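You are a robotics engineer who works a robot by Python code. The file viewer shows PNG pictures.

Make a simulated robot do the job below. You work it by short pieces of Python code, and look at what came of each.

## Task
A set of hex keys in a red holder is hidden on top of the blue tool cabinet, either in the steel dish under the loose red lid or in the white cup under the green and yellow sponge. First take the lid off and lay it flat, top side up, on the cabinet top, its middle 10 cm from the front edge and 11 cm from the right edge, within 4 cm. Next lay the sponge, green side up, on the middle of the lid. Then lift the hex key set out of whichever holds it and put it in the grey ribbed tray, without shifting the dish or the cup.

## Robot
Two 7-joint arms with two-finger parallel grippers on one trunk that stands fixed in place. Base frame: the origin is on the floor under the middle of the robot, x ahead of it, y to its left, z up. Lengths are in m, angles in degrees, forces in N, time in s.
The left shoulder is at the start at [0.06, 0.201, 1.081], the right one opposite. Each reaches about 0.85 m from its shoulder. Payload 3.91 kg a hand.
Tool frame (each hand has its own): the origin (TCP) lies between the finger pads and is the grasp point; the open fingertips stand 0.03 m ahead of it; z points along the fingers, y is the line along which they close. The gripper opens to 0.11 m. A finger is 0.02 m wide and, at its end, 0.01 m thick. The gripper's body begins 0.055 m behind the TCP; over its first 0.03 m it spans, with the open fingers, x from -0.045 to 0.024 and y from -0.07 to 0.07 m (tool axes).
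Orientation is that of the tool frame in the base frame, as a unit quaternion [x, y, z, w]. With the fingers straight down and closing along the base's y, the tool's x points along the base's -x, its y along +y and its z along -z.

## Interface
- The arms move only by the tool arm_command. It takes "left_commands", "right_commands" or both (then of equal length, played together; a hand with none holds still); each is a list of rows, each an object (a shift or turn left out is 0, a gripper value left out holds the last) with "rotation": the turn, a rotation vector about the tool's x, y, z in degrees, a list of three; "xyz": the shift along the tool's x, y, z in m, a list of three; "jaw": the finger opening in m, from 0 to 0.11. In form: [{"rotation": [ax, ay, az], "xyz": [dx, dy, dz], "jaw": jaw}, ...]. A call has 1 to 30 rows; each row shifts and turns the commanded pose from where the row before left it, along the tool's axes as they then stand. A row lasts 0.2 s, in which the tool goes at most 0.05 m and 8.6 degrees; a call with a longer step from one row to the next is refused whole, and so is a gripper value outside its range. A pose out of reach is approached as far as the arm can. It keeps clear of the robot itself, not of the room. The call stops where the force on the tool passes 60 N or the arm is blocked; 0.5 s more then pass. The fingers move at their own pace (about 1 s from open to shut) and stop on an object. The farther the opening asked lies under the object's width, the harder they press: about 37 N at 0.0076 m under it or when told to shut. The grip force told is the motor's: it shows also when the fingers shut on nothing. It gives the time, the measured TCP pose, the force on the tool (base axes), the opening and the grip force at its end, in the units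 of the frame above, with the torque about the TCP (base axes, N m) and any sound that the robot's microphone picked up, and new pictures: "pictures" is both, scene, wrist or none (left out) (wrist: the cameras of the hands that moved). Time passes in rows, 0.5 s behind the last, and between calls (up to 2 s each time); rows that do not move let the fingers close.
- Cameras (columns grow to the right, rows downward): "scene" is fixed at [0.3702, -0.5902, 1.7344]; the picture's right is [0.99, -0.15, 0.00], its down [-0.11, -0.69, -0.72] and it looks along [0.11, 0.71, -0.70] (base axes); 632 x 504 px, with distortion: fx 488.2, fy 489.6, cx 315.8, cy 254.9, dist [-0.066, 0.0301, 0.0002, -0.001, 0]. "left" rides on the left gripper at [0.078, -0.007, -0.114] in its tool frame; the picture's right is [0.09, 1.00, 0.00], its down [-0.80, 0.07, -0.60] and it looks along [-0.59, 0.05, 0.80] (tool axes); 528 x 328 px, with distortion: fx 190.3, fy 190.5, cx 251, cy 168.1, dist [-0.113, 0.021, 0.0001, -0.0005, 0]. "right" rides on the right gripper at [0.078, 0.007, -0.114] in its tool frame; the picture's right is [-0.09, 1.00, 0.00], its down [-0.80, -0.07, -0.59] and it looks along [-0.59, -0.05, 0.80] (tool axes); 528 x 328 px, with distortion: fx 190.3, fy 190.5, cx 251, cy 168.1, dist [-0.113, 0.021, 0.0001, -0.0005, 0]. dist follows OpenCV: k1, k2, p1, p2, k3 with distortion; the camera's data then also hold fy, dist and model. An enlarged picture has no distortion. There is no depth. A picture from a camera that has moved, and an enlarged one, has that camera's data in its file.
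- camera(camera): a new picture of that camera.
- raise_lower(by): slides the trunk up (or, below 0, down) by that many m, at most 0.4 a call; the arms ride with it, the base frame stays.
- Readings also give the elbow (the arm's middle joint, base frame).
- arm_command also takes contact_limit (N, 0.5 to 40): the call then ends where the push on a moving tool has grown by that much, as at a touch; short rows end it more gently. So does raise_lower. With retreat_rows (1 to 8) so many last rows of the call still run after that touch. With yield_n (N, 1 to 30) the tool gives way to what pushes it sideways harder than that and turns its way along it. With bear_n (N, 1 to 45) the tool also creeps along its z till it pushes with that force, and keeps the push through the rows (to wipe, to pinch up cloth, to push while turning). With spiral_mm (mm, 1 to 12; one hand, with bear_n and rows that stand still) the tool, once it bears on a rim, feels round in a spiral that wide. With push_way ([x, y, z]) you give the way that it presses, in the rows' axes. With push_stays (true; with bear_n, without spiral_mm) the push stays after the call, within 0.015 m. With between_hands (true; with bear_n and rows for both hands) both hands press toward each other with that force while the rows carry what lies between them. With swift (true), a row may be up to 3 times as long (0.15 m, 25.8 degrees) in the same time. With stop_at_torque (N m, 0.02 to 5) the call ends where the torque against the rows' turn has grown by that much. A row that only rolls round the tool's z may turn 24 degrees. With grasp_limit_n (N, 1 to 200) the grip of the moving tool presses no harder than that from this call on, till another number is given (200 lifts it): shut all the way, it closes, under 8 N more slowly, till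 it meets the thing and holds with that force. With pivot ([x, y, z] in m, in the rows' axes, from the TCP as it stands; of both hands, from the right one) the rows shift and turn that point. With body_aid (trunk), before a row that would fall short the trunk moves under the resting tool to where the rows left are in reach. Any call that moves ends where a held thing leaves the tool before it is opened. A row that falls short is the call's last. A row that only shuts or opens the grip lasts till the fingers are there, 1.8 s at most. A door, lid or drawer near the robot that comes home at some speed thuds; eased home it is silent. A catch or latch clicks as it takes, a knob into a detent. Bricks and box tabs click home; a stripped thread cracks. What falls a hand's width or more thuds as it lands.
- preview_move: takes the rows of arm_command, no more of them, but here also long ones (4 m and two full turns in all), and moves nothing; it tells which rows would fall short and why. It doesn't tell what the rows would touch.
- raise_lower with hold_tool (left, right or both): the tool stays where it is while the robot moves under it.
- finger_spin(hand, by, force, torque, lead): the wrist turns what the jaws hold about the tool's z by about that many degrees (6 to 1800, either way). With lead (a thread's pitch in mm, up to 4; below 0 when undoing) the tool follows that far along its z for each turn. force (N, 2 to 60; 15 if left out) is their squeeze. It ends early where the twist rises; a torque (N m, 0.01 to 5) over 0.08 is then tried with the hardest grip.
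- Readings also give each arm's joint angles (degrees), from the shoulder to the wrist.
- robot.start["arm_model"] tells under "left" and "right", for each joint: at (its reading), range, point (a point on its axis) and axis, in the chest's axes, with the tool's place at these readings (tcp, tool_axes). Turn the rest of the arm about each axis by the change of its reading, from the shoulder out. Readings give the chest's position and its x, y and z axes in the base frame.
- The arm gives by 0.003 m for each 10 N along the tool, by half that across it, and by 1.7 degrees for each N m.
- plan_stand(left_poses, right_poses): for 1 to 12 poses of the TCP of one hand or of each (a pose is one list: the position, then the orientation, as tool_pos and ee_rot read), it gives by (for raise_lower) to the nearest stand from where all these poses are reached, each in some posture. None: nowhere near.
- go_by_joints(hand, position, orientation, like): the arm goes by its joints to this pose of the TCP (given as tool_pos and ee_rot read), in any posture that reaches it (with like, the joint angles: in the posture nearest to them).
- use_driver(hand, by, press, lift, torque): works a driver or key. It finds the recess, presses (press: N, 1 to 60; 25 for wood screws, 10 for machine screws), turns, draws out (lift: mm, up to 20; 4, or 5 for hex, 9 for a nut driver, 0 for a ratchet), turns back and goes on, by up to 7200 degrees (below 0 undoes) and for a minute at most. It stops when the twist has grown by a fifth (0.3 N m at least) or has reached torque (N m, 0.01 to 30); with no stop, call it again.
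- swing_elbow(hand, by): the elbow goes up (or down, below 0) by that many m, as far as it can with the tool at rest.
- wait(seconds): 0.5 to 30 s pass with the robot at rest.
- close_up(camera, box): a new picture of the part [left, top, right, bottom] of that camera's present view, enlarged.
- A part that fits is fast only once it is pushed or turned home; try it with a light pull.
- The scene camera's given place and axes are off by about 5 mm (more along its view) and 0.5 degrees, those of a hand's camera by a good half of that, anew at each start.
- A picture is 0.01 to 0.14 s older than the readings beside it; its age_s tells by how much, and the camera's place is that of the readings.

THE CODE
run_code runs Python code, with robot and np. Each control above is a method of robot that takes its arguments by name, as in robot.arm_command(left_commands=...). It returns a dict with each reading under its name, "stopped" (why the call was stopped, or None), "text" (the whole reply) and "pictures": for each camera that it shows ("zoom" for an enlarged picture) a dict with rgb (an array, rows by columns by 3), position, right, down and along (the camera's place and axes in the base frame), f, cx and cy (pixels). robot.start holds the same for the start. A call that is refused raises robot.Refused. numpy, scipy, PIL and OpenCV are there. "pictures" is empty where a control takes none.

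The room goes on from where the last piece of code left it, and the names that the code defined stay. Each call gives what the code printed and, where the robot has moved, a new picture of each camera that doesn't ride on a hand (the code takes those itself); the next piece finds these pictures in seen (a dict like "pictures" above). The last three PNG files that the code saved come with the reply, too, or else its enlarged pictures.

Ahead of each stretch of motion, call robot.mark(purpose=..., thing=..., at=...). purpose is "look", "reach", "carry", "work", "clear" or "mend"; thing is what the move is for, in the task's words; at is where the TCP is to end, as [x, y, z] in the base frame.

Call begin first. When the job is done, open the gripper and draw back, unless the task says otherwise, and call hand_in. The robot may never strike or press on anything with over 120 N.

Request:
begin()

```text
The code runs in /workdir/runs/start0.
clock: 0.0
left_tool_pos: [0.39, 0.2984, 1.2316]
left_ee_rot: [0.0, 1.0, 0.001, -0.001]
left_ft_force: [0.0, -0.7, 0.7]
left_ft_torque: [0.02, -0.01, -0.03]
left_gripper_width: 0.1103
left_grasp_force: 0.1
left_joint angles: [-2.2, 3.6, 3.7, 80.7, -20.3, 97.4, 3.5]
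left_elbow: [0.0798, 0.3142, 1.3962]
right_tool_pos: [0.3608, -0.1126, 1.2924]
right_ee_rot: [-0.001, 1.0, 0.001, 0.0]
right_ft_force: [0.1, 0.8, -0.6]
right_ft_torque: [-0.01, -0.02, 0.01]
right_gripper_width: 0.1099
right_grasp_force: 0.0
right_joint angles: [-61.6, 12.3, -31.0, 73.7, -11.3, 105.7, 28.4]
right_elbow: [0.0918, -0.2544, 1.411]
trunk travel left (down, up): [-0.525, 0.065]
chest position: [0.0024, 0.0006, 1.0814]
chest axes: [[1.0, 0.0, -0.0012], [0.0, 1.0, -0.0004], [0.0012, 0.0004, 1.0]]
at 0 s; pictures: scene
```

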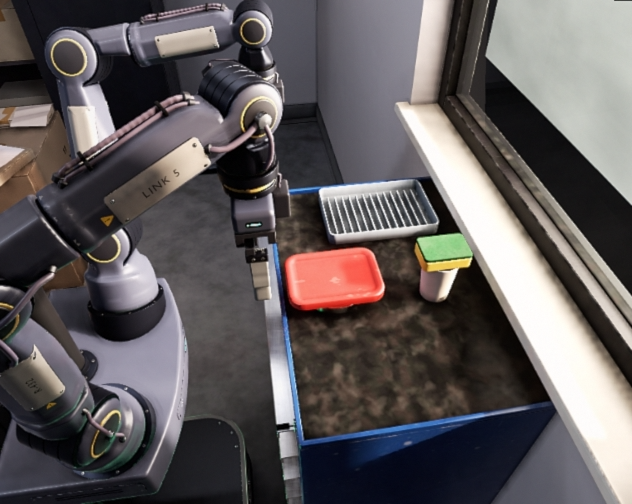

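```python
import numpy as np, cv2
from PIL import Image
print(robot.start.keys())
print(robot.start['text'] if 'text' in robot.start else '')
sc=robot.start['pictures']['scene']
print({k:v for k,v in sc.items() if k!='rgb'})
print(robot.start['arm_model'])
L=robot.camera(camera='left'); R=robot.camera(camera='right')
for n,p in (('left',L),('right',R)):
    pp=p['pictures'][n]
    print({k:v for k,v in pp.items() if k!='rgb'})
    Image.fromarray(pp['rgb']).resize((1056,656),Image.LANCZOS).save(n+'0.png')
z=robot.close_up(camera='scene',box=[260,160,580,460])
zz=z['pictures']['zoom']
print({k:v for k,v in zz.items() if k!='rgb'}, zz['rgb'].shape)
Image.fromarray(zz['rgb']).save('z0.png')
```

```text
dict_keys(['stopped', 'text', 'clock', 'left_tool_pos', 'left_ee_rot', 'left_ft_force', 'left_ft_torque', 'left_gripper_width', 'left_grasp_force', 'left_joint angles', 'left_elbow', 'right_tool_pos', 'right_ee_rot', 'right_ft_force', 'right_ft_torque', 'right_gripper_width', 'right_grasp_force', 'right_joint angles', 'right_elbow', 'trunk travel left (down, up)', 'chest position', 'chest axes', 'pictures', 'arm_model'])
clock: 0.0
left_tool_pos: [0.39, 0.2984, 1.2316]
left_ee_rot: [0.0, 1.0, 0.001, -0.001]
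left_ft_force: [0.0, -0.7, 0.7]
left_ft_torque: [0.02, -0.01, -0.03]
left_gripper_width: 0.1103
left_grasp_force: 0.1
left_joint angles: [-2.2, 3.6, 3.7, 80.7, -20.3, 97.4, 3.5]
left_elbow: [0.0798, 0.3142, 1.3962]
right_tool_pos: [0.3608, -0.1126, 1.2924]
right_ee_rot: [-0.001, 1.0, 0.001, 0.0]
right_ft_force: [0.1, 0.8, -0.6]
right_ft_torque: [-0.01, -0.02, 0.01]
right_gripper_width: 0.1099
right_grasp_force: 0.0
right_joint angles: [-61.6, 12.3, -31.0, 73.7, -11.3, 105.7, 28.4]
right_elbow: [0.0918, -0.2544, 1.411]
trunk travel left (down, up): [-0.525, 0.065]
chest position: [0.0024, 0.0006, 1.0814]
chest axes: [[1.0, 0.0, -0.0012], [0.0, 1.0, -0.0004], [0.0012, 0.0004, 1.0]]
{'position': array([ 0.3702, -0.5902,  1.7344]), 'right': array([ 0.9886, -0.1507,  0.    ]), 'down': array([-0.1053, -0.6907, -0.7154]), 'along': array([ 0.1078,  0.7073, -0.6987]), 'f': 488.2, 'cx': 315.8, 'cy': 254.9, 'fy': 489.6, 'dist': array([-0.066 ,  0.0301,  0.0002, -0.001 ,  0.    ]), 'model': 'radial', 'age_s': 0.047}
{'left': {'at': [-2.2, 3.57, 3.72, 80.67, -20.35, 97.42, 3.55], 'range': [[-129.0, 129.0], [-84.0, 118.0], [-147.0, 147.0], [2.0, 152.0], [-164.0, 164.0], [-115.0, 115.0], [-172.0, 172.0]], 'point': [[0.0589, 0.1458, -0.1508], [0.0587, 0.201, 0.0004], [0.0649, 0.2354, 0.0956], [0.0793, 0.3157, 0.3176], [0.1781, 0.3096, 0.3307], [0.3881, 0.2966, 0.3584], [0.3882, 0.2966, 0.2884]], 'axis': [[-0.0011, 0.3425, 0.9395], [0.0388, 0.9388, -0.3422], [-0.0611, -0.3396, -0.9386], [0.1034, 0.9331, -0.3444], [-0.9895, 0.0615, -0.1305], [0.062, 0.9981, 0.0004], [-0.0014, -0.0003, 1.0]], 'slides': [False, False, False, False, False, False, False], 'tcp': [0.3884, 0.2966, 0.1534], 'tool_axes': [[-1.0, 0.0001, -0.0014], [0.0001, 1.0, 0.0003], [0.0014, 0.0003, -1.0]]}, 'right': {'at': [-61.58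, 12.32, -31.02, 73.69, -11.32, 105.75, 28.42], 'range': [[-129.0, 129.0], [-84.0, 118.0], [-147.0, 147.0], [2.0, 152.0], [-164.0, 164.0], [-115.0, 115.0], [-172.0, 172.0]], 'point': [[0.0589, -0.1466, -0.151], [0.0587, -0.2019, 0.0002], [0.0689, -0.218, 0.0998], [0.0926, -0.2556, 0.3322], [0.177, -0.2099, 0.3595], [0.3565, -0.1126, 0.4176], [0.3566, -0.1126, 0.3476]], 'axis': [[0.0011, 0.3433, -0.9392], [-0.8797, 0.447, 0.1623], [0.1004, -0.1591, 0.9822], [-0.5144, 0.8367, 0.1881], [0.8456, 0.4583, 0.2737], [-0.4763, 0.8793, -0.0007], [0.0024, 0.0005, -1.0]], 'slides': [False, False, False, False, False, False, False], 'tcp': [0.357, -0.1125, 0.2126], 'tool_axes': [[-1.0, -0.0005, -0.0024], [-0.0005, 1.0, 0.0005], [0.0024, 0.0005, -1.0]]}}
{'position': array([0.3135, 0.2911, 1.3465]), 'right': array([-0.0873,  0.9962, -0.0012]), 'down': array([0.802 , 0.0709, 0.5931]), 'along': array([ 0.5909,  0.0507, -0.8051]), 'f': 190.3, 'cx': 251.0, 'cy': 168.1, 'fy': 190.5, 'dist': array([-1.13e-01,  2.10e-02,  1.00e-04, -5.00e-04,  0.00e+00]), 'model': 'radial', 'age_s': 0.048}
{'position': array([ 0.2824, -0.1024,  1.4051]), 'right': array([0.0879, 0.9962, 0.0018]), 'down': array([ 0.8001, -0.0716,  0.5955]), 'along': array([ 0.5933, -0.0509, -0.8034]), 'f': 190.3, 'cx': 251.0, 'cy': 168.1, 'fy': 190.5, 'dist': array([-1.13e-01,  2.10e-02,  1.00e-04, -5.00e-04,  0.00e+00]), 'model': 'radial', 'age_s': 0.019}
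{'position': array([ 0.3702, -0.5902,  1.7344]), 'right': array([ 0.9886, -0.1507,  0.    ]), 'down': array([-0.1053, -0.6907, -0.7154]), 'along': array([ 0.1078,  0.7073, -0.6987]), 'f': 803.0, 'cx': 138.9, 'cy': 158.9, 'age_s': 0.047} (504, 632, 3)
at 0 s; pictures: left0.png, right0.png, z0.png
```

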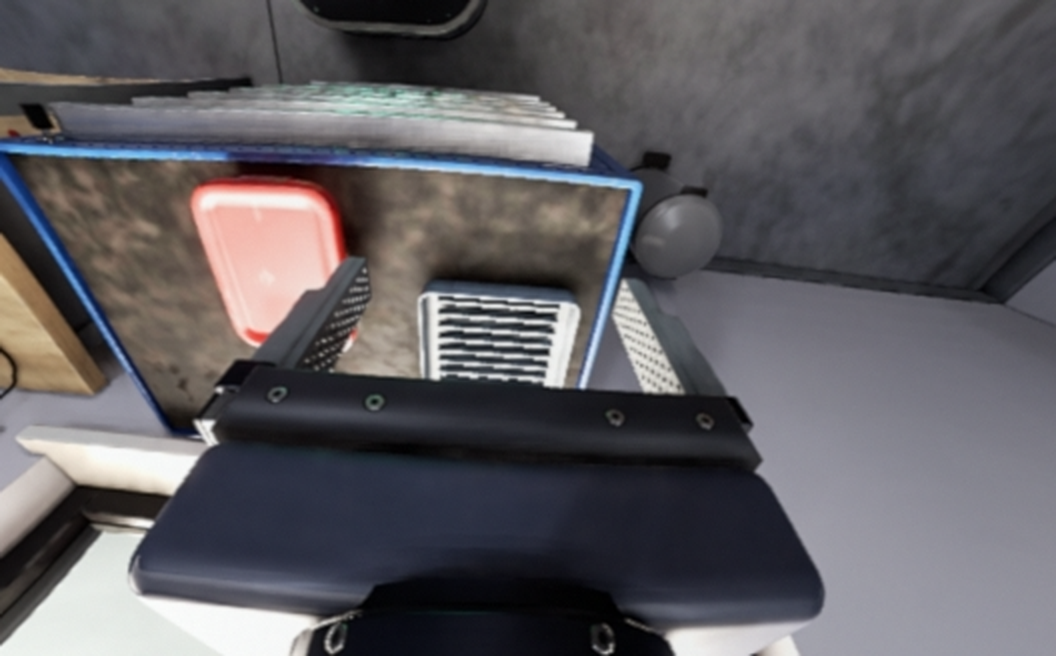

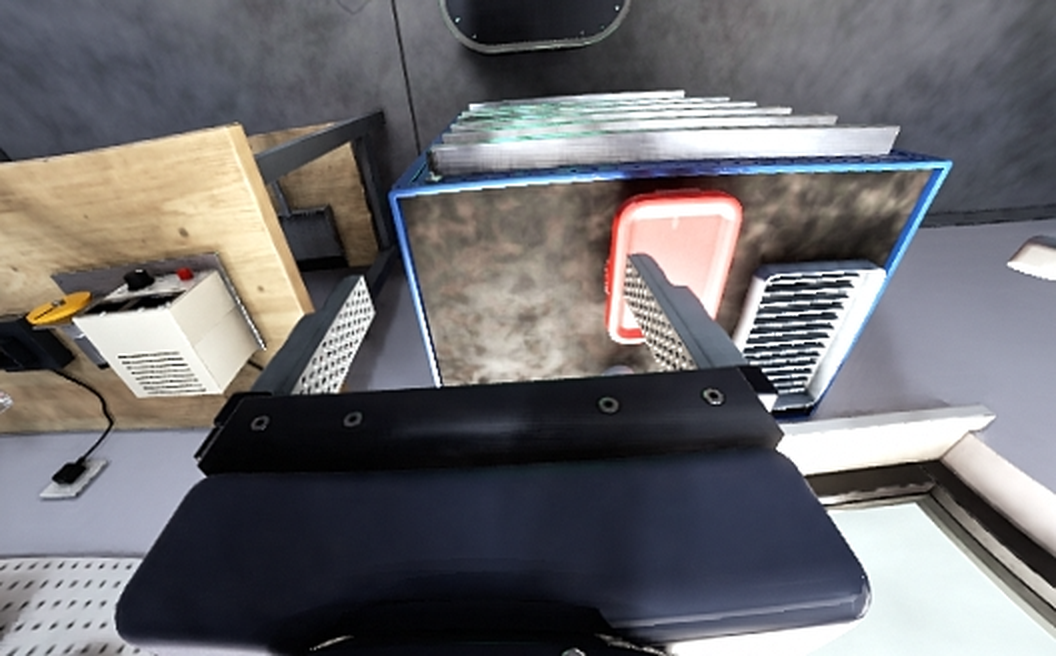

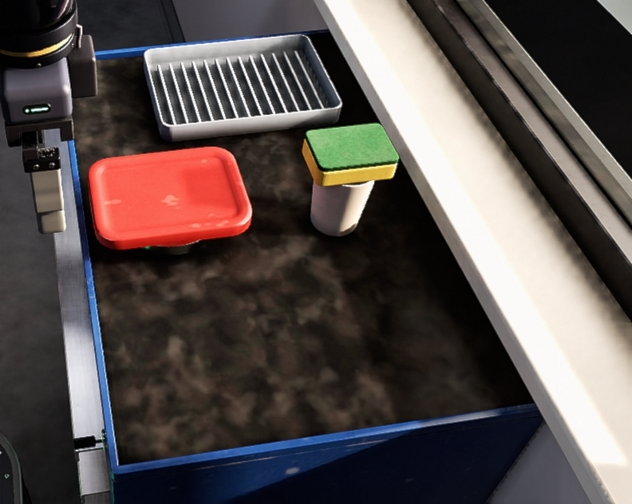

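```python
from scipy.spatial.transform import Rotation as Rot
def ray(p,u,v):
    x=(u-p['cx'])/p['f']; y=(v-p['cy'])/p.get('fy',p['f'])
    if 'dist' in p and p['dist'] is not None:
        K=np.array([[p['f'],0,p['cx']],[0,p.get('fy',p['f']),p['cy']],[0,0,1]])
        q=cv2.undistortPointsIter(np.array([[[u,v]]],float),K,np.array(p['dist'],float),None,None,(cv2.TERM_CRITERIA_COUNT|cv2.TERM_CRITERIA_EPS,100,1e-9))[0,0]
        x,y=q
    d=np.array(p['along'])+x*np.array(p['right'])+y*np.array(p['down'])
    return np.array(p['position'],float), d/np.linalg.norm(d)
def onz(p,u,v,z):
    o,d=ray(p,u,v); return o+d*(z-o[2])/d[2]
def proj(p,X):
    X=np.array(X,float)-p['position']
    c=np.array([X@p['right'],X@p['down'],X@p['along']])
    x,y=c[0]/c[2],c[1]/c[2]
    if 'dist' in p:
        k1,k2,p1,p2,k3=p['dist']; r=x*x+y*y; s=1+k1*r+k2*r*r+k3*r**3
        x,y=x*s+2*p1*x*y+p2*(r+2*x*x), y*s+p1*(r+2*y*y)+2*p2*x*y
    return np.array([p['cx']+p['f']*x,p['cy']+p.get('fy',p['f'])*y])
def tri(*obs):
    A=np.zeros((3,3));b=np.zeros(3);rs=[]
    for p,u,v in obs:
        o,d=ray(p,u,v);M=np.eye(3)-np.outer(d,d);A+=M;b+=M@o;rs.append((o,M))
    X=np.linalg.solve(A,b)
    return X.round(4),[round(float(np.linalg.norm(M@(X-o))),4) for o,M in rs]
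def zoom(cam,box,name=None):
    p=robot.close_up(camera=cam,box=box)['pictures']['zoom']
    if name: Image.fromarray(p['rgb']).save(name+'.png')
    return p
pl0=L['pictures']['left']; pr0=R['pictures']['right']
zlid=zoom('scene',[275,230,400,330],'zlid')
zsp=zoom('scene',[395,220,505,310],'zsp')
zr=zoom('right',[270,70,400,190],'zr')
print(zr['rgb'].shape)
```

```text
(328, 528, 3)
at 0 s; pictures: zlid.png, zsp.png, zr.png
```

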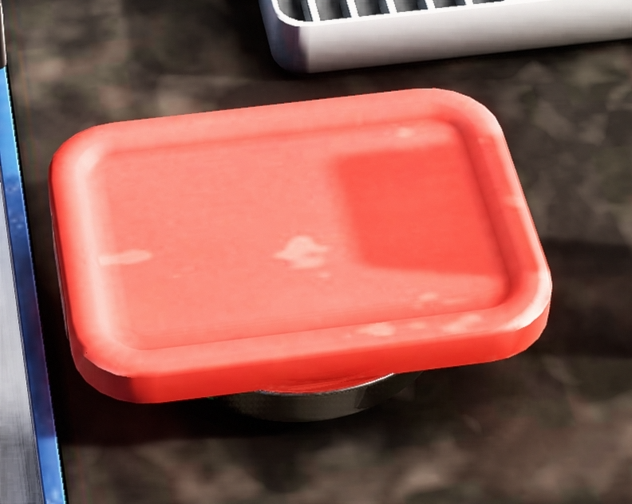

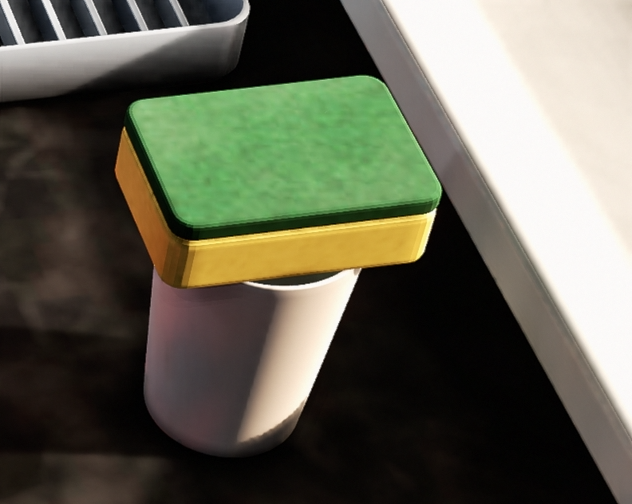

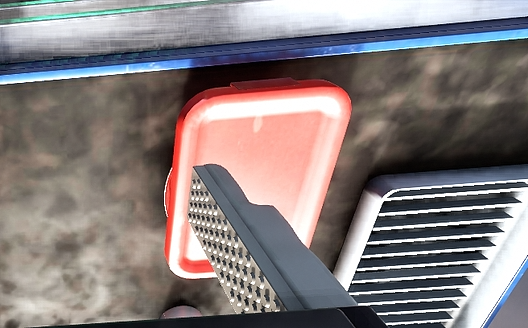

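```python
zl=zoom('left',[80,75,200,190],'zl')
zc1=zoom('scene',[280,400,360,464],'zc1')
zrc=zoom('right',[170,65,250,120],'zrc')
```

```text
at 0 s; pictures: zl.png, zc1.png, zrc.png
```

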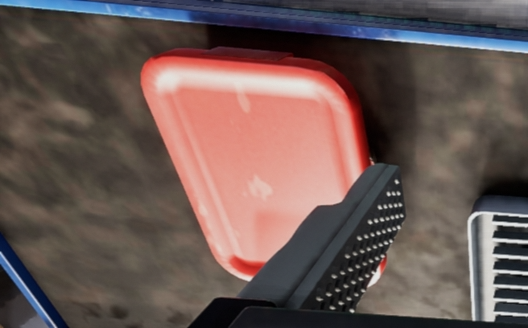

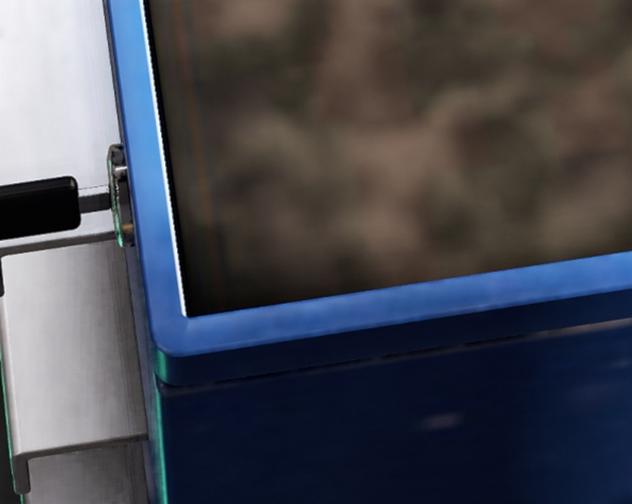

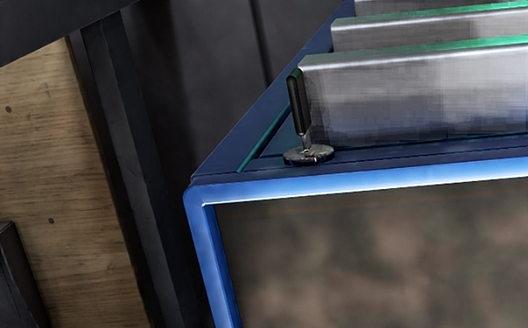

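```python
print('corner',tri((zc1,186,317),(zrc,203,204)))
print('spot c',tri((zlid,300,252),(zl,260,187)))
print('spot s',tri((zlid,126,257),(zl,244,102),(zr,257,124)))
print('spot s',tri((zlid,126,257),(zl,244,102)),tri((zlid,126,257),(zr,257,124)),tri((zl,244,102),(zr,257,124)))
print('far corner',tri((pl0,641/2,183/2),(pr0,951/2,162/2)))
zt=zoom('scene',[305,165,455,260],'zt')
zlt=zoom('left',[195,80,335,200],'zlt')
zrt=zoom('right',[355,70,495,220],'zrt')
```

```text
corner (array([ 0.4012, -0.2355,  0.961 ]), [0.0027, 0.0027])
spot c (array([0.5071, 0.0647, 1.0103]), [0.0013, 0.0013])
spot s (array([0.4388, 0.0734, 1.0102]), [0.0003, 0.0009, 0.0012])
spot s (array([0.4394, 0.0732, 1.0105]), [0.0003, 0.0003]) (array([0.4389, 0.0749, 1.0079]), [0.0005, 0.0005]) (array([0.4386, 0.0735, 1.0106]), [0.001, 0.001])
far corner (array([0.3946, 0.4354, 0.9649]), [0.0001, 0.0001])
at 0 s; pictures: zt.png, zlt.png, zrt.png
```

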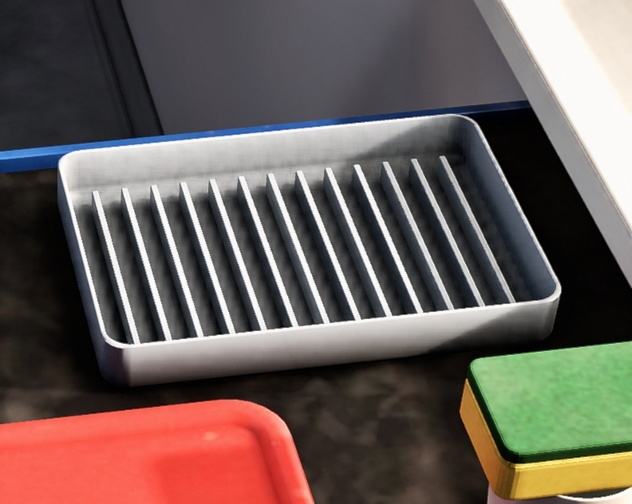

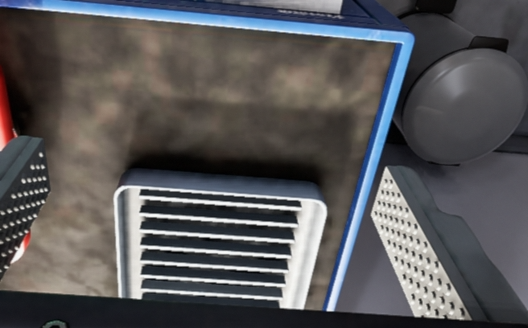

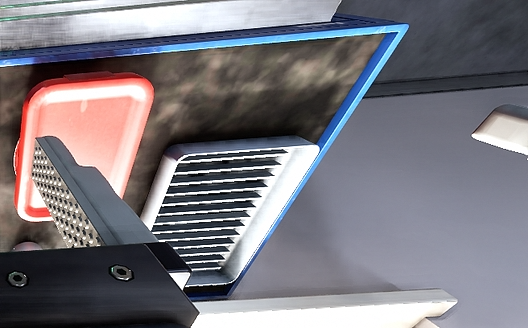

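```python
np.set_printoptions(precision=4,suppress=True)
print('lid')
for uv in [(100,125),(420,89),(500,125),(550,280),(520,335),(140,378),(70,335),(50,180)]:
    print(uv,onz(zlid,*uv,1.011))
print('lid from left')
for uv in [(170,57),(300,68),(142,85),(210,245),(358,120)]:
    print(uv,onz(zl,*uv,1.011))
print('lid from right')
for uv in [(210,95),(325,87),(349,110),(311,240),(176,130),(168,255),(190,278)]:
    print(uv,onz(zr,*uv,1.011))
print('cab')
for uv in [(158,354),(632,285),(105,0)]:
    print(uv,onz(zc1,*uv,0.962))
for uv in [(186,193),(528,158),(215,328)]:
    print(uv,onz(zrc,*uv,0.962))
for uv in [(301,442),(552,403),(274,245),(283,189),(430,177)]:
    print(uv,onz(sc,*uv,0.962))
print('tray')
print(tri((zt,108,343),(zlt,119,188),(zrt,168,156)))
print(tri((zt,62,157),(zlt,324,203),(zrt,316,146)))
for uv in [(108,343),(62,157),(470,116),(558,296)]:
    print(uv,onz(zt,*uv,0.987))
print('cup base')
for uv in [(145,390),(215,457),(298,420)]:
    print(uv,onz(zsp,*uv,0.955))
for z in (1.06,1.07,1.08,1.09,1.1):
    print('sponge',z,[onz(zsp,*uv,z) for uv in [(124,101),(378,73),(446,197),(181,230)]])
```

```text
lid
(100, 125) [0.4379 0.149  1.011 ]
(420, 89) [0.5757 0.1503 1.011 ]
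(500, 125) [0.6043 0.1236 1.011 ]
(550, 280) [0.6032 0.035  1.011 ]
(520, 335) [0.5846 0.0089 1.011 ]
(140, 378) [0.4363 0.0097 1.011 ]
(70, 335) [0.4124 0.0352 1.011 ]
(50, 180) [0.4136 0.1199 1.011 ]
lid from left
(170, 57) [0.4137 0.0346 1.011 ]
(300, 68) [0.4133 0.1174 1.011 ]
(142, 85) [0.4338 0.0086 1.011 ]
(210, 245) [0.564 0.008 1.011]
(358, 120) [0.4455 0.1494 1.011 ]
lid from right
(210, 95) [0.4094 0.0304 1.011 ]
(325, 87) [0.4112 0.1222 1.011 ]
(349, 110) [0.432  0.1472 1.011 ]
(311, 240) [0.5612 0.149  1.011 ]
(176, 130) [0.4364 0.0053 1.011 ]
(168, 255) [0.5669 0.0088 1.011 ]
(190, 278) [0.5987 0.0343 1.011 ]
cab
(158, 354) [ 0.3969 -0.2421  0.962 ]
(632, 285) [ 0.4985 -0.2424  0.962 ]
(105, 0) [ 0.3954 -0.1594  0.962 ]
(186, 193) [ 0.3932 -0.2417  0.962 ]
(528, 158) [ 0.392  -0.0995  0.962 ]
(215, 328) [ 0.4518 -0.2444  0.962 ]
(301, 442) [ 0.3996 -0.2371  0.962 ]
(552, 403) [ 0.8437 -0.2376  0.962 ]
(274, 245) [0.3987 0.2386 0.962 ]
(283, 189) [0.4414 0.4493 0.962 ]
(430, 177) [0.8426 0.4442 0.962 ]
tray
(array([0.5294, 0.2198, 0.9854]), [0.0074, 0.0022, 0.009])
(array([0.5288, 0.3945, 0.9881]), [0.0031, 0.0009, 0.0024])
(108, 343) [0.5299 0.229  0.987 ]
(62, 157) [0.5315 0.3998 0.987 ]
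(470, 116) [0.7891 0.4034 0.987 ]
(558, 296) [0.7868 0.2298 0.987 ]
cup base
(145, 390) [0.6945 0.0598 0.955 ]
(215, 457) [0.7103 0.0236 0.955 ]
(298, 420) [0.7472 0.0364 0.955 ]
sponge 1.06 [array([0.6861, 0.1106, 1.06  ]), array([0.7843, 0.1113, 1.06  ]), array([0.7842, 0.0444, 1.06  ]), array([0.6859, 0.0426, 1.06  ])]
sponge 1.07 [array([0.6814, 0.1002, 1.07  ]), array([0.7782, 0.1009, 1.07  ]), array([0.7781, 0.035 , 1.07  ]), array([0.6813, 0.0333, 1.07  ])]
sponge 1.08 [array([0.6767, 0.0898, 1.08  ]), array([0.7721, 0.0905, 1.08  ]), array([0.772 , 0.0256, 1.08  ]), array([0.6766, 0.0239, 1.08  ])]
sponge 1.09 [array([0.672 , 0.0794, 1.09  ]), array([0.7659, 0.0801, 1.09  ]), array([0.7658, 0.0162, 1.09  ]), array([0.6719, 0.0145, 1.09  ])]
sponge 1.1 [array([0.6674, 0.069 , 1.1   ]), array([0.7598, 0.0697, 1.1   ]), array([0.7597, 0.0068, 1.1   ]), array([0.6672, 0.0051, 1.1   ])]
at 0 s; pictures: none, as the robot has not moved
```

```python
zf=zoom('scene',[215,205,320,310],'zf')
zd=zoom('scene',[283,282,363,325],'zd')
zr2=zoom('right',[295,85,380,140],'zr2')
```

```text
at 0 s; pictures: zf.png, zd.png, zr2.png
```

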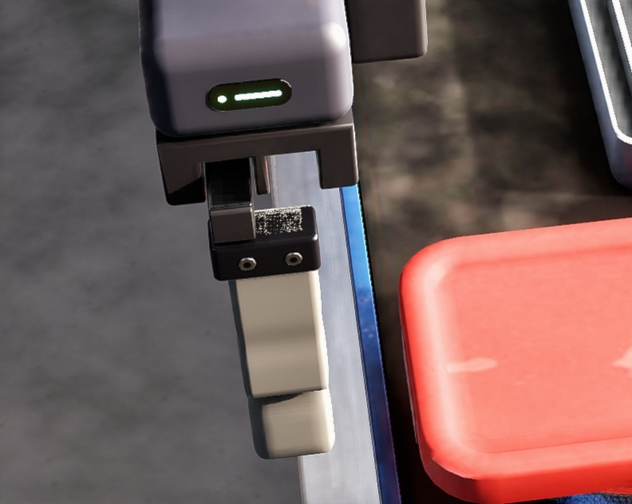

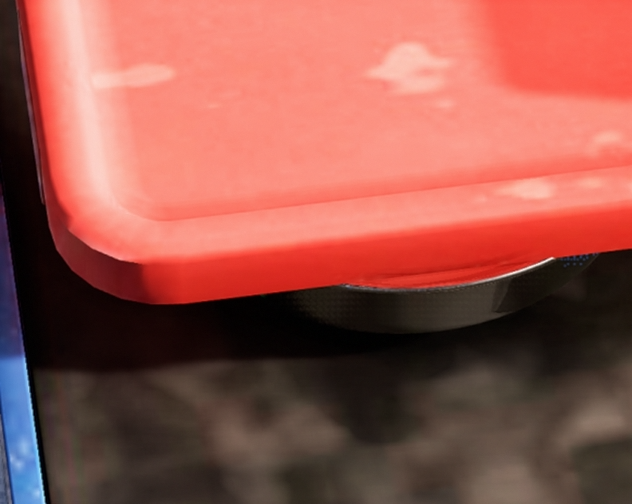

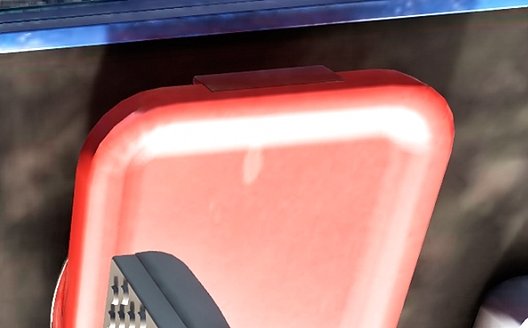

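```python
zl2=zoom('left',[90,80,185,135],'zl2')
def ony(p,u,v,y):
    o,d=ray(p,u,v); return o+d*(y-o[1])/d[1]
def onx(p,u,v,x):
    o,d=ray(p,u,v); return o+d*(x-o[0])/d[0]
for y in (0.006,0.008,0.010):
    print(y,ony(zd,170,262,y),ony(zd,170,304,y),ony(zd,170,222,y))
print('dish rim',[onz(zd,u,v,0.997) for u,v in [(338,285),(400,289),(460,285),(520,270),(554,258)]])
print('dish base',[onz(zd,u,v,0.955) for u,v in [(330,322),(420,333),(500,318)]])
print('dish rim r',[onz(zr2,u,v,0.997) for u,v in [(68,258),(55,295),(50,325)]])
print('handle end',tri((zc1,3,253),(zrc,300,64)), 'key',tri((zc1,118,195),(zrc,308,155)))
print('key tip',ony(zrc,293,75,-0.19),onz(zrc,293,75,0.94))
print('handle far',tri((pl0,593/2,132/2),(pr0,898/2,127/2)))
```

```text
0.006 [0.4393 0.006  1.0159] [0.4391 0.006  1.    ] [0.4396 0.006  1.0307]
0.008 [0.4396 0.008  1.0135] [0.4393 0.008  0.9976] [0.4398 0.008  1.0284]
0.01 [0.4398 0.01   1.0111] [0.4395 0.01   0.9951] [0.44  0.01  1.026]
dish rim [array([0.4812, 0.0082, 0.997 ]), array([0.4961, 0.0046, 0.997 ]), array([0.511 , 0.0036, 0.997 ]), array([0.5266, 0.0061, 0.997 ]), array([0.5357, 0.0086, 0.997 ])]
dish base [array([0.4834, 0.0304, 0.955 ]), array([0.5058, 0.0233, 0.955 ]), array([0.5271, 0.0251, 0.955 ])]
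dish rim r [array([0.477 , 0.0089, 0.997 ]), array([0.4941, 0.0047, 0.997 ]), array([0.5089, 0.0036, 0.997 ])]
handle end (array([ 0.3619, -0.1929,  0.9135]), [0.0049, 0.0049]) key (array([ 0.3914, -0.1931,  0.9348]), [0.0023, 0.0023])
key tip [ 0.3547 -0.19    0.9536] [ 0.3569 -0.1926  0.94  ]
handle far (array([0.3592, 0.3878, 0.9226]), [0.0004, 0.0004])
at 0 s; pictures: zl2.png
```

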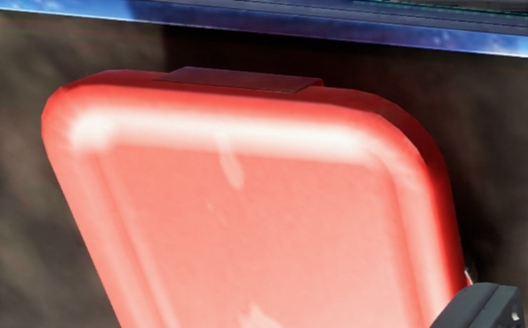

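```python
print('flap low R',tri((zr2,193,77),(zl2,186,67)))
print('flap low L',tri((zr2,322,66),(zl2,322,79)))
print('flap up R',tri((zr2,212,91),(zl2,153,80)))
print('flap up L',tri((zr2,343,81),(zl2,294,93)))
# finger check
t=np.array(robot.start['right_tool_pos'])
for dx in (-.01,.01):
    for dy in (-.055,-.065):
        print(dx,dy,proj(zf,t+[dx,dy,-.03]))
# mat texture matches: plane sweep between left and right views
def warp(p,z,x0=0.41,x1=0.62,y0=-0.23,y1=0.42,res=0.001):
    xs=np.arange(x0,x1,res); ys=np.arange(y0,y1,res)
    X,Y=np.meshgrid(xs,ys,indexing='ij')
    P=np.stack([X,Y,np.full_like(X,z)],-1)-p['position']
    c=np.stack([P@p['right'],P@p['down'],P@p['along']],-1)
    x,y=c[...,0]/c[...,2],c[...,1]/c[...,2]
    if 'dist' in p:
        k1,k2,p1,p2,k3=p['dist']; r=x*x+y*y; s=1+k1*r+k2*r*r+k3*r**3
        x,y=x*s+2*p1*x*y+p2*(r+2*x*x), y*s+p1*(r+2*y*y)+2*p2*x*y
    u=(p['cx']+p['f']*x).astype(np.float32); v=(p['cy']+p.get('fy',p['f'])*y).astype(np.float32)
    return cv2.remap(p['rgb'],u,v,cv2.INTER_CUBIC)
def hp(a):
    g=a.astype(np.float32).mean(-1); g=cv2.GaussianBlur(g,(0,0),1.5)-cv2.GaussianBlur(g,(0,0),10); return (g-g.mean())/g.std()
for z in np.arange(0.94,0.97,0.0025):
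    b=dict(x0=0.42,x1=0.56,y0=-0.2,y1=-0.04)
    a1,a2,a3=[hp(warp(p,z,**b)) for p in (sc,pr0,pl0)]
    b=dict(x0=0.42,x1=0.5,y0=0.24,y1=0.4)
    a4,a5=[hp(warp(p,z,**b)) for p in (pr0,pl0)]
    print(round(z,4),(a1*a2).mean().round(3),(a1*a3).mean().round(3),(a2*a3).mean().round(3),(a4*a5).mean().round(3))
```

```text
flap low R (array([0.4093, 0.0539, 0.9886]), [0.0012, 0.0012])
flap low L (array([0.4092, 0.1034, 0.9892]), [0.001, 0.001])
flap up R (array([0.4091, 0.0543, 1.0089]), [0.0013, 0.0013])
flap up L (array([0.4095, 0.1027, 1.009 ]), [0.0011, 0.0011])
-0.01 -0.055 [238.3047 418.4005]
-0.01 -0.065 [240.4676 446.577 ]
0.01 -0.055 [313.0808 409.9356]
0.01 -0.065 [316.0869 437.918 ]
0.94 0.188 0.003 0.006 0.207
0.9425 0.227 0.015 0.031 0.284
0.945 0.262 0.045 0.068 0.384
0.9475 0.287 0.114 0.121 0.507
0.95 0.295 0.28 0.196 0.64
0.9525 0.279 0.568 0.301 0.762
0.955 0.236 0.809 0.408 0.842
0.9575 0.168 0.658 0.413 0.854
0.96 0.087 0.283 0.325 0.799
0.9625 0.004 -0.005 0.216 0.697
0.965 -0.073 -0.162 0.125 0.577
0.9675 -0.136 -0.226 0.059 0.462
0.97 -0.185 -0.221 0.016 0.362
at 0 s; pictures: none, as the robot has not moved
```

```python
from scipy.interpolate import CubicSpline, PchipInterpolator
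from scipy.spatial.transform import Slerp
state=dict(robot.start)
def upd(r):
    for k,v in r.items():
        if k not in('pictures','text'): state[k]=v
    return r
def pose(h): return np.array(state[h+'_tool_pos'],float),Rot.from_quat(state[h+'_ee_rot'])
R0=Rot.from_matrix(np.array([[-1,0,0],[0,1,0],[0,0,-1.]]))
def ori(yaw=0,tilt=0):
    # yaw about base z; tilt: fingers lean away from the camera side (toward tool -x)
    return Rot.from_euler('z',yaw,degrees=True)*Rot.from_euler('y',-tilt,degrees=True)*R0
def curve(ps,n=400):
    ps=np.array(ps,float)
    if len(ps)==2: 
        s=np.linspace(0,1,n)[:,None]; return ps[0]*(1-s)+ps[1]*s
    # clamped B-spline through the ends, with the other points as control points
    from scipy.interpolate import BSpline
    k=min(3,len(ps)-1) if len(ps)<5 else 2
    t=np.r_[np.zeros(k),np.linspace(0,1,len(ps)-k+1),np.ones(k)]
    return BSpline(t,ps,k)(np.linspace(0,1,n))
def ease(n,ramp=0.3):
    t=(np.arange(n)+.5)/n; v=np.minimum(1,np.minimum(t,1-t)/ramp); v=np.sin(v*np.pi/2)**1.5+0.02
    return np.cumsum(v)/v.sum()
def path(p0,r0,ctrl,r1,n,rwin=(0,1),ramp=0.3):
    c=curve([p0]+list(ctrl)); d=np.r_[0,np.cumsum(np.linalg.norm(np.diff(c,axis=0),axis=1))]+np.linspace(0,1e-9,len(c))
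    s=ease(n,ramp)
    P=np.stack([np.interp(s*d[-1],d,c[:,i]) for i in range(3)],1)
    a=np.clip((s-rwin[0])/(rwin[1]-rwin[0]),0,1)
    rv=(r0.inv()*r1).as_rotvec()
    return [(P[i],r0*Rot.from_rotvec(rv*a[i])) for i in range(n)]
def torows(p0,r0,poses,jaw=None):
    rows=[];p,r=p0,r0
    for i,(q,s) in enumerate(poses):
        row={'xyz':r.inv().apply(q-p).round(6).tolist(),'rotation':(r.inv()*s).as_rotvec(degrees=True).round(4).tolist()}
        if jaw is not None:
            j=jaw[i] if hasattr(jaw,'__len__') else jaw
            if j is not None: row['jaw']=float(j)
        rows.append(row);p,r=q,s
    return rows
def mx(rows): return max(np.linalg.norm(r['xyz']) for r in rows),max(np.linalg.norm(r['rotation']) for r in rows)
def plan(h,ctrl,r1,n,jaw=None,**k):
    p0,r0=pose(h); return torows(p0,r0,path(p0,r0,ctrl,r1,n,**k),jaw)
def show(r):
    upd(r); print(r['text'])
RL=ori(-90,4); RR=ori(90,4)
print(RL.as_matrix(),RR.as_matrix())
pL,rL=pose('left'); pR,rR=pose('right')
def seq(p0,r0,lst): return torows(p0,r0,[(np.array(p),r) for p,r in lst])
lr=seq(pL,rL,[([0.508,0.185,1.09],RL),([0.508,0.162,1.024],RL),([0.508,0.162,1.06],RL),([0.508,-0.049,1.06],RL),([0.508,-0.049,0.99],RL)])
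rr=seq(pR,rR,[([0.508,-0.027,1.09],RR),([0.508,-0.004,1.024],RR),([0.508,-0.004,1.06],RR),([0.508,-0.215,1.06],RR),([0.508,-0.215,0.99],RR)])
pv=robot.preview_move(left_commands=lr,right_commands=rr); print(pv)
```

```text
[[-0.      1.      0.    ]
 [ 0.9976  0.     -0.0698]
 [-0.0698  0.     -0.9976]] [[-0.     -1.      0.    ]
 [-0.9976  0.      0.0698]
 [-0.0698  0.     -0.9976]]
{'stopped': None, 'text': 'every row is in reach', 'every row is in reach': '', 'pictures': {}}
at 0 s; pictures: scene
```

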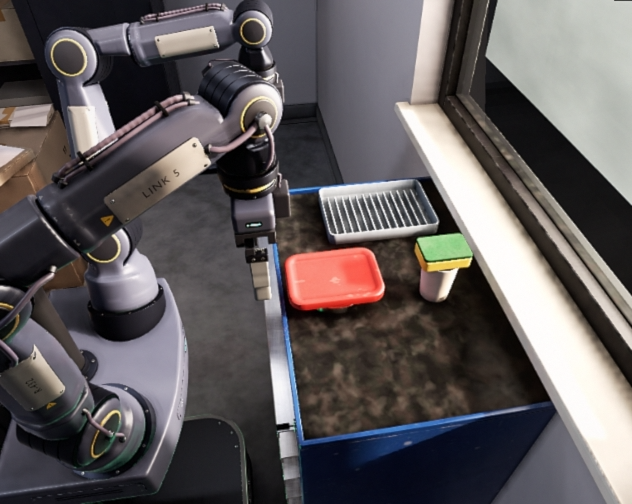

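```python
robot.mark(purpose='reach',thing='red lid',at=[0.508,0.178,1.065])
lr=plan('left',[[0.49,0.21,1.17],[0.508,0.178,1.065]],RL,18,jaw=0.095,rwin=(0,0.95))
rr=plan('right',[[0.49,-0.05,1.19],[0.508,-0.021,1.065]],RR,18,jaw=0.095,rwin=(0,0.95))
print(mx(lr),mx(rr))
r=robot.arm_command(left_commands=lr,right_commands=rr,pictures='wrist'); show(r)
pl1=r['pictures']['left']; pr1=r['pictures']['right']
def big(p,name,s=2): 
    im=Image.fromarray(p['rgb']); im.resize((im.width*s,im.height*s),Image.LANCZOS).save(name+'.png')
big(pl1,'l1');big(pr1,'r1')
```

```text
(np.float64(0.018345417465950455), np.float64(7.125581555213581)) (np.float64(0.02198979856660811), np.float64(7.115590947349348))
clock: 4.8
left_tool_pos: [0.509, 0.1766, 1.0665]
left_ee_rot: [0.707, 0.706, -0.026, 0.026]
left_ft_force: [0.5, 0.3, -1.0]
left_ft_torque: [0.04, 0.04, 0.03]
left_gripper_width: 0.0951
left_grasp_force: 0.1
left_joint angles: [1.1, 29.7, 15.8, 83.4, -24.4, 73.1, -68.9]
left_elbow: [0.2261, 0.3065, 1.3557]
right_tool_pos: [0.5045, -0.0209, 1.0654]
right_ee_rot: [-0.704, 0.709, 0.022, 0.023]
right_ft_force: [-0.6, -0.1, -0.5]
right_ft_torque: [0.01, -0.01, -0.01]
right_gripper_width: 0.0951
right_grasp_force: 0.1
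right_joint angles: [-34.7, 40.2, -13.1, 76.9, -7.0, 70.2, -63.0]
right_elbow: [0.2393, -0.1731, 1.3678]
left joints allow a turn about the tool's z of: [120.0, -300.0]
right joints allow a turn about the tool's z of: [270.0, -120.0]
trunk travel left (down, up): [-0.525, 0.065]
chest position: [0.0028, 0.0008, 1.0801]
chest axes: [[1.0, 0.0, -0.0021], [0.0, 1.0, -0.0005], [0.0021, 0.0005, 1.0]]
at 5 s; pictures: scene, l1.png, r1.png
```

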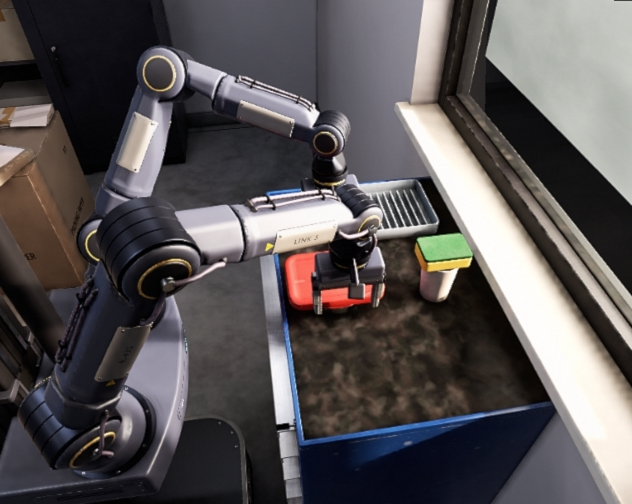

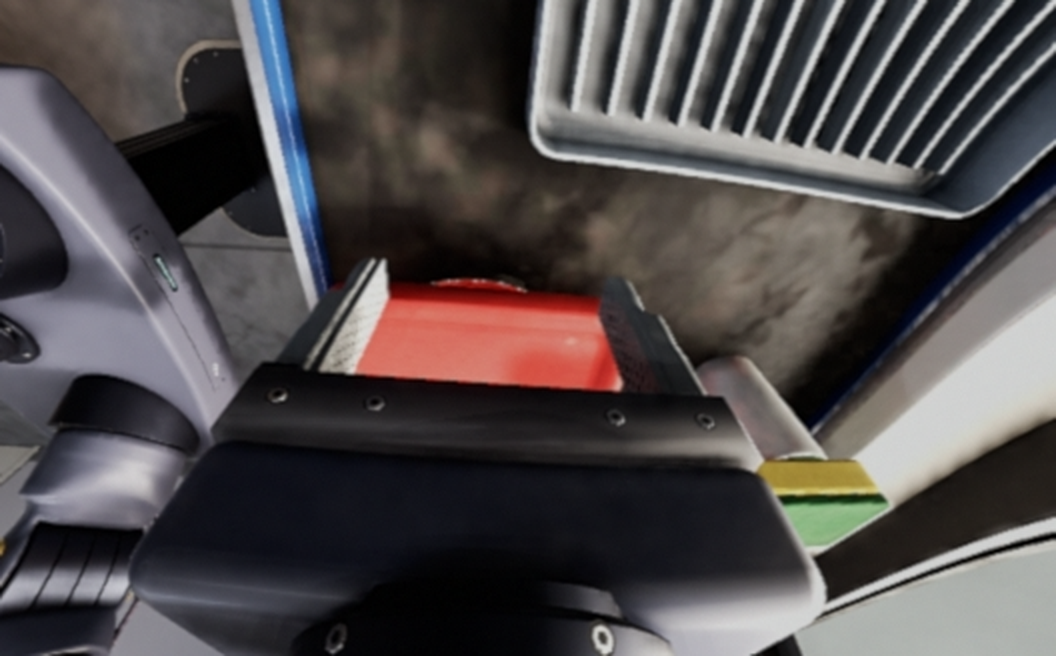

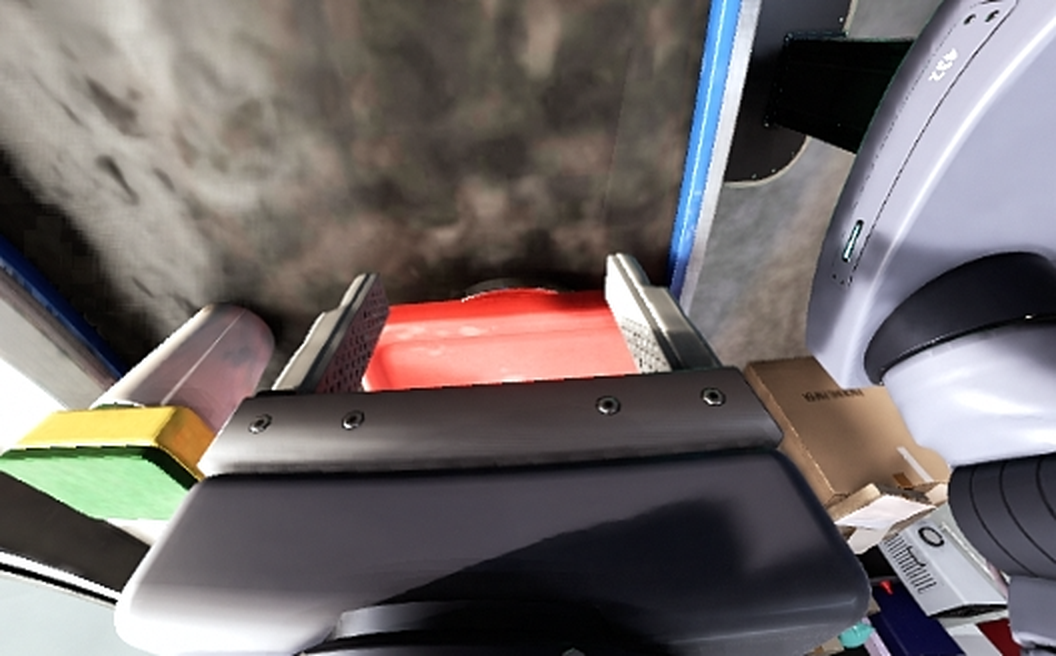

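```python
za=zoom('left',[170,115,340,205],'za')
zb=zoom('right',[165,115,335,205],'zb')
zc=zoom('right',[0,140,160,280],'zc')
zd2=zoom('left',[335,165,465,285])
```

```text
at 5 s; pictures: za.png, zb.png, zc.png
```

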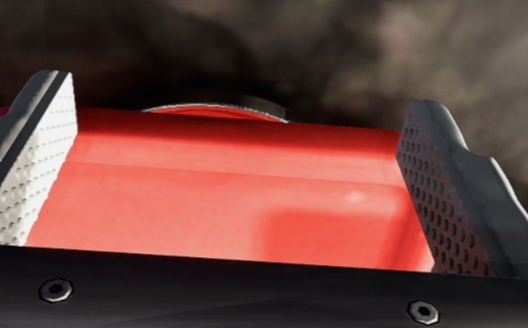

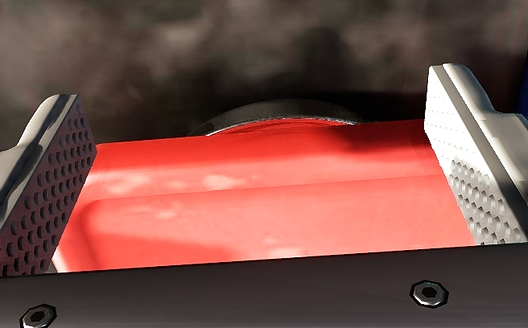

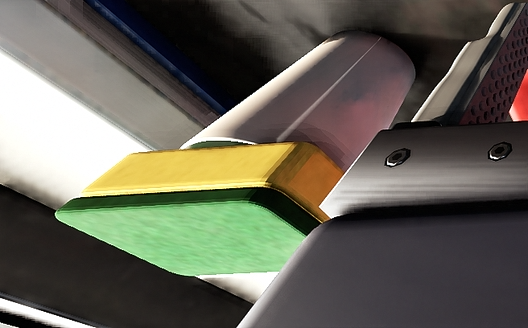

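```python
Image.fromarray(zd2['rgb']).save('zd2.png')
```

```text
at 5 s; pictures: zd2.png
```

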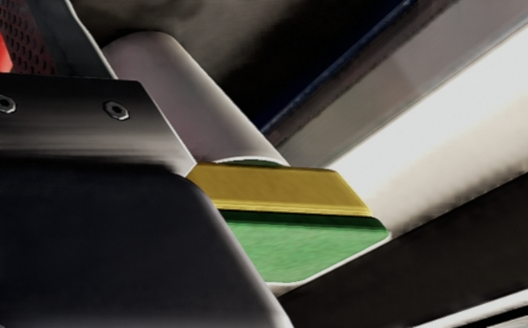

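```python
for z in (0.995,0.9975,1.0):
    print(z,'L edge',onz(za,90,108,z),onz(za,380,129,z),'R edge',onz(zb,110,143,z),onz(zb,410,120,z))
print('dish L',[onz(za,u,v,0.997) for u,v in [(141,112),(205,103),(290,123)]])
print('dish R',[onz(zb,u,v,0.997) for u,v in [(205,135),(290,116),(360,124)]])
print('spot',tri((zb,218,183),(zlid,378,330)))
print('spot',tri((za,356,197),(zlid,405,133)))
print('finger tips: left',[proj(za,pose('left')[0]+pose('left')[1].apply([x,y,0.03])) for x in (0.01,-0.01) for y in (-0.0475,0.0475)])
print('finger tips: right',[proj(zb,pose('right')[0]+pose('right')[1].apply([x,y,0.03])) for x in (0.01,-0.01) for y in (-0.0475,0.0475)])
print('sponge FR',tri((zsp,184,226),(zc,245,201)))
print('sponge BR',tri((zsp,440,196),(zc,56,213)))
print('sponge BL',tri((zsp,376,76),(zc,185,275),(zd2,389,235)))
print('sponge BL',tri((zc,185,275),(zd2,389,235)))
print('sponge low FR',tri((zsp,178,287),(zc,302,142)))
```

```text
0.995 L edge [0.4517 0.1433 0.995 ] [0.5603 0.1437 0.995 ] R edge [0.5687 0.0158 0.995 ] [0.4562 0.016  0.995 ]
0.9975 L edge [0.4524 0.145  0.9975] [0.5595 0.1454 0.9975] R edge [0.5678 0.0141 0.9975] [0.4568 0.0143 0.9975]
1.0 L edge [0.4531 0.1466 1.    ] [0.5587 0.147  1.    ] R edge [0.5668 0.0124 1.    ] [0.4574 0.0126 1.    ]
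dish L [array([0.4708, 0.1446, 0.997 ]), array([0.494 , 0.1505, 0.997 ]), array([0.5258, 0.1447, 0.997 ])]
dish R [array([0.5319, 0.0142, 0.997 ]), array([0.5   , 0.0088, 0.997 ]), array([0.4748, 0.0147, 0.997 ])]
spot (array([0.5315, 0.0315, 1.0006]), [0.003, 0.003])
spot (array([0.5583, 0.1225, 1.0119]), [0.005, 0.005])
finger tips: left [array([78.6097, 63.371 ]), array([424.5944,  91.1864]), array([ 84.8849, 127.6894]), array([406.7516, 151.7597])]
finger tips: right [array([95.4862, 88.8588]), array([447.5242,  61.3882]), array([113.3461, 150.4796]), array([440.4278, 126.8898])]
sponge FR (array([0.6737, 0.0185, 1.0895]), [0.0014, 0.0014])
sponge BR (array([0.7664, 0.0228, 1.0868]), [0.002, 0.002])
sponge BL (array([0.7576, 0.0766, 1.0906]), [0.0059, 0.0043, 0.0055])
sponge BL (array([0.7507, 0.0773, 1.0908]), [0.0025, 0.0025])
sponge low FR (array([0.6789, 0.0235, 1.0548]), [0.002, 0.002])
at 5 s; pictures: none, as the robot has not moved
```

```python
robot.mark(purpose='reach',thing='red lid',at=[0.505,0.163,1.024])
lr=plan('left',[[0.505,0.171,1.035],[0.505,0.165,1.024]],RL,6)
rr=plan('right',[[0.505,-0.012,1.035],[0.505,-0.005,1.024]],RR,6)
r=robot.arm_command(left_commands=lr,right_commands=rr,contact_limit=8); show(r)
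def mid_pivot():
    pL,_=pose('left'); pR,rR=pose('right')
    return rR.inv().apply((pL+pR)/2-pR).round(4).tolist()
if r['stopped'] is None:
    r=robot.arm_command(left_commands=[{}]*5,right_commands=[{}]*5,bear_n=10,between_hands=True,pivot=mid_pivot(),pictures='wrist'); show(r)
    za=zoom('left',[170,115,340,205],'za')
    zb=zoom('right',[165,115,335,205],'zb')
    zs=zoom('scene',[275,235,400,335],'zs')
```

```text
clock: 7.3
left_tool_pos: [0.5042, 0.1654, 1.0248]
left_ee_rot: [0.707, 0.706, -0.027, 0.025]
left_ft_force: [0.3, 0.4, -1.4]
left_ft_torque: [0.03, 0.0, 0.03]
left_gripper_width: 0.0951
left_grasp_force: 0.0
left_joint angles: [1.0, 32.2, 14.9, 88.2, -25.8, 66.2, -66.5]
left_elbow: [0.2409, 0.3, 1.349]
right_tool_pos: [0.5064, -0.0052, 1.0232]
right_ee_rot: [0.708, -0.706, -0.024, -0.026]
right_ft_force: [0.1, -0.2, 0.6]
right_ft_torque: [0.03, 0.0, 0.0]
right_gripper_width: 0.0951
right_grasp_force: 0.0
right_joint angles: [-34.0, 44.0, -12.3, 79.1, -6.7, 64.2, -62.3]
right_elbow: [0.2517, -0.1608, 1.3547]
left joints allow a turn about the tool's z of: [120.0, -300.0]
right joints allow a turn about the tool's z of: [270.0, -130.0]
trunk travel left (down, up): [-0.525, 0.065]
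chest position: [0.0029, 0.0009, 1.0801]
chest axes: [[1.0, 0.0, -0.0023], [0.0, 1.0, -0.0005], [0.0023, 0.0005, 1.0]]
clock: 8.4
left_tool_pos: [0.5046, 0.1613, 1.0253]
left_ee_rot: [0.706, 0.708, -0.02, 0.019]
left_ft_force: [-0.1, 10.4, -0.2]
left_mean force: [-0.38, 6.93, 0.25]
left_ft_torque: [0.21, 0.01, 0.04]
left_gripper_width: 0.0951
left_grasp_force: 0.0
left_joint angles: [-0.2, 32.7, 14.5, 88.0, -26.7, 66.5, -64.9]
left_elbow: [0.2451, 0.2963, 1.3494]
right_tool_pos: [0.5071, -0.0008, 1.0244]
right_ee_rot: [0.708, -0.706, -0.02, -0.021]
right_ft_force: [-0.3, -9.9, 0.9]
right_mean force: [-0.08, -7.12, 1.09]
right_ft_torque: [-0.21, -0.03, -0.02]
right_gripper_width: 0.0951
right_grasp_force: 0.3
right_joint angles: [-34.8, 44.7, -12.4, 78.3, -7.2, 64.9, -61.4]
right_elbow: [0.2542, -0.1562, 1.3542]
left joints allow a turn about the tool's z of: [120.0, -300.0]
right joints allow a turn about the tool's z of: [270.0, -130.0]
trunk travel left (down, up): [-0.525, 0.065]
chest position: [0.0029, 0.0008, 1.0801]
chest axes: [[1.0, 0.0, -0.0022], [0.0, 1.0, -0.0005], [0.0022, 0.0005, 1.0]]
at 8 s; pictures: scene, za.png, zb.png, zs.png
```

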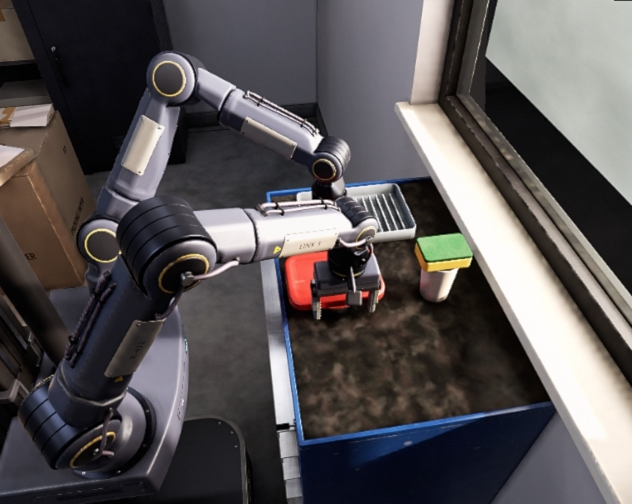

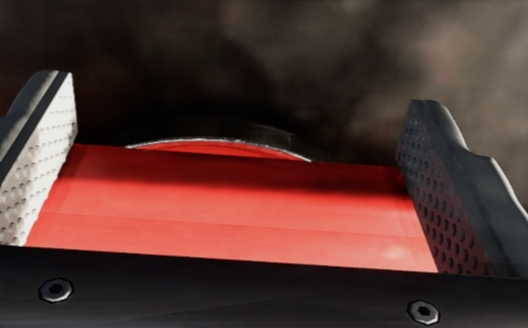

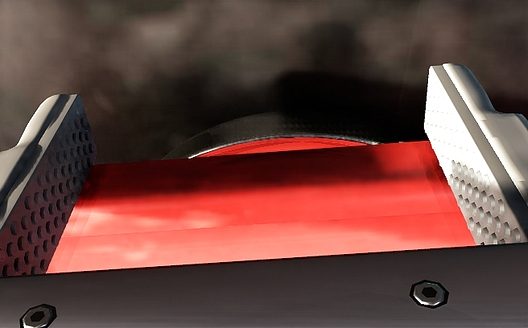

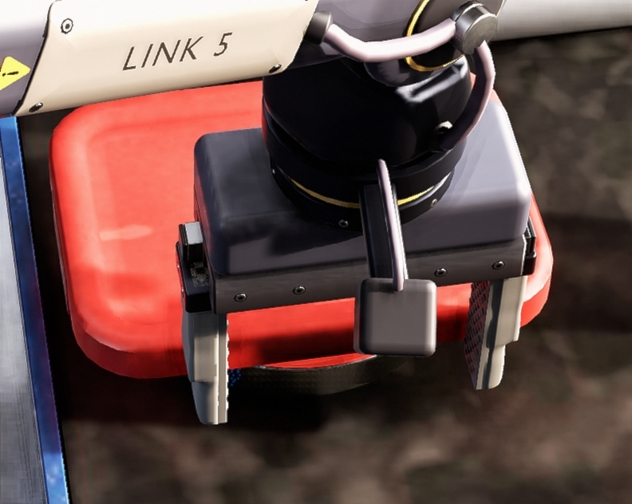

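```python
pl2=r['pictures']['left']; big(pl2,'l2')
zt2=zoom('scene',[280,160,455,270],'zt2')
big(r['pictures']['right'],'r2')
```

```text
at 8 s; pictures: l2.png, zt2.png, r2.png
```

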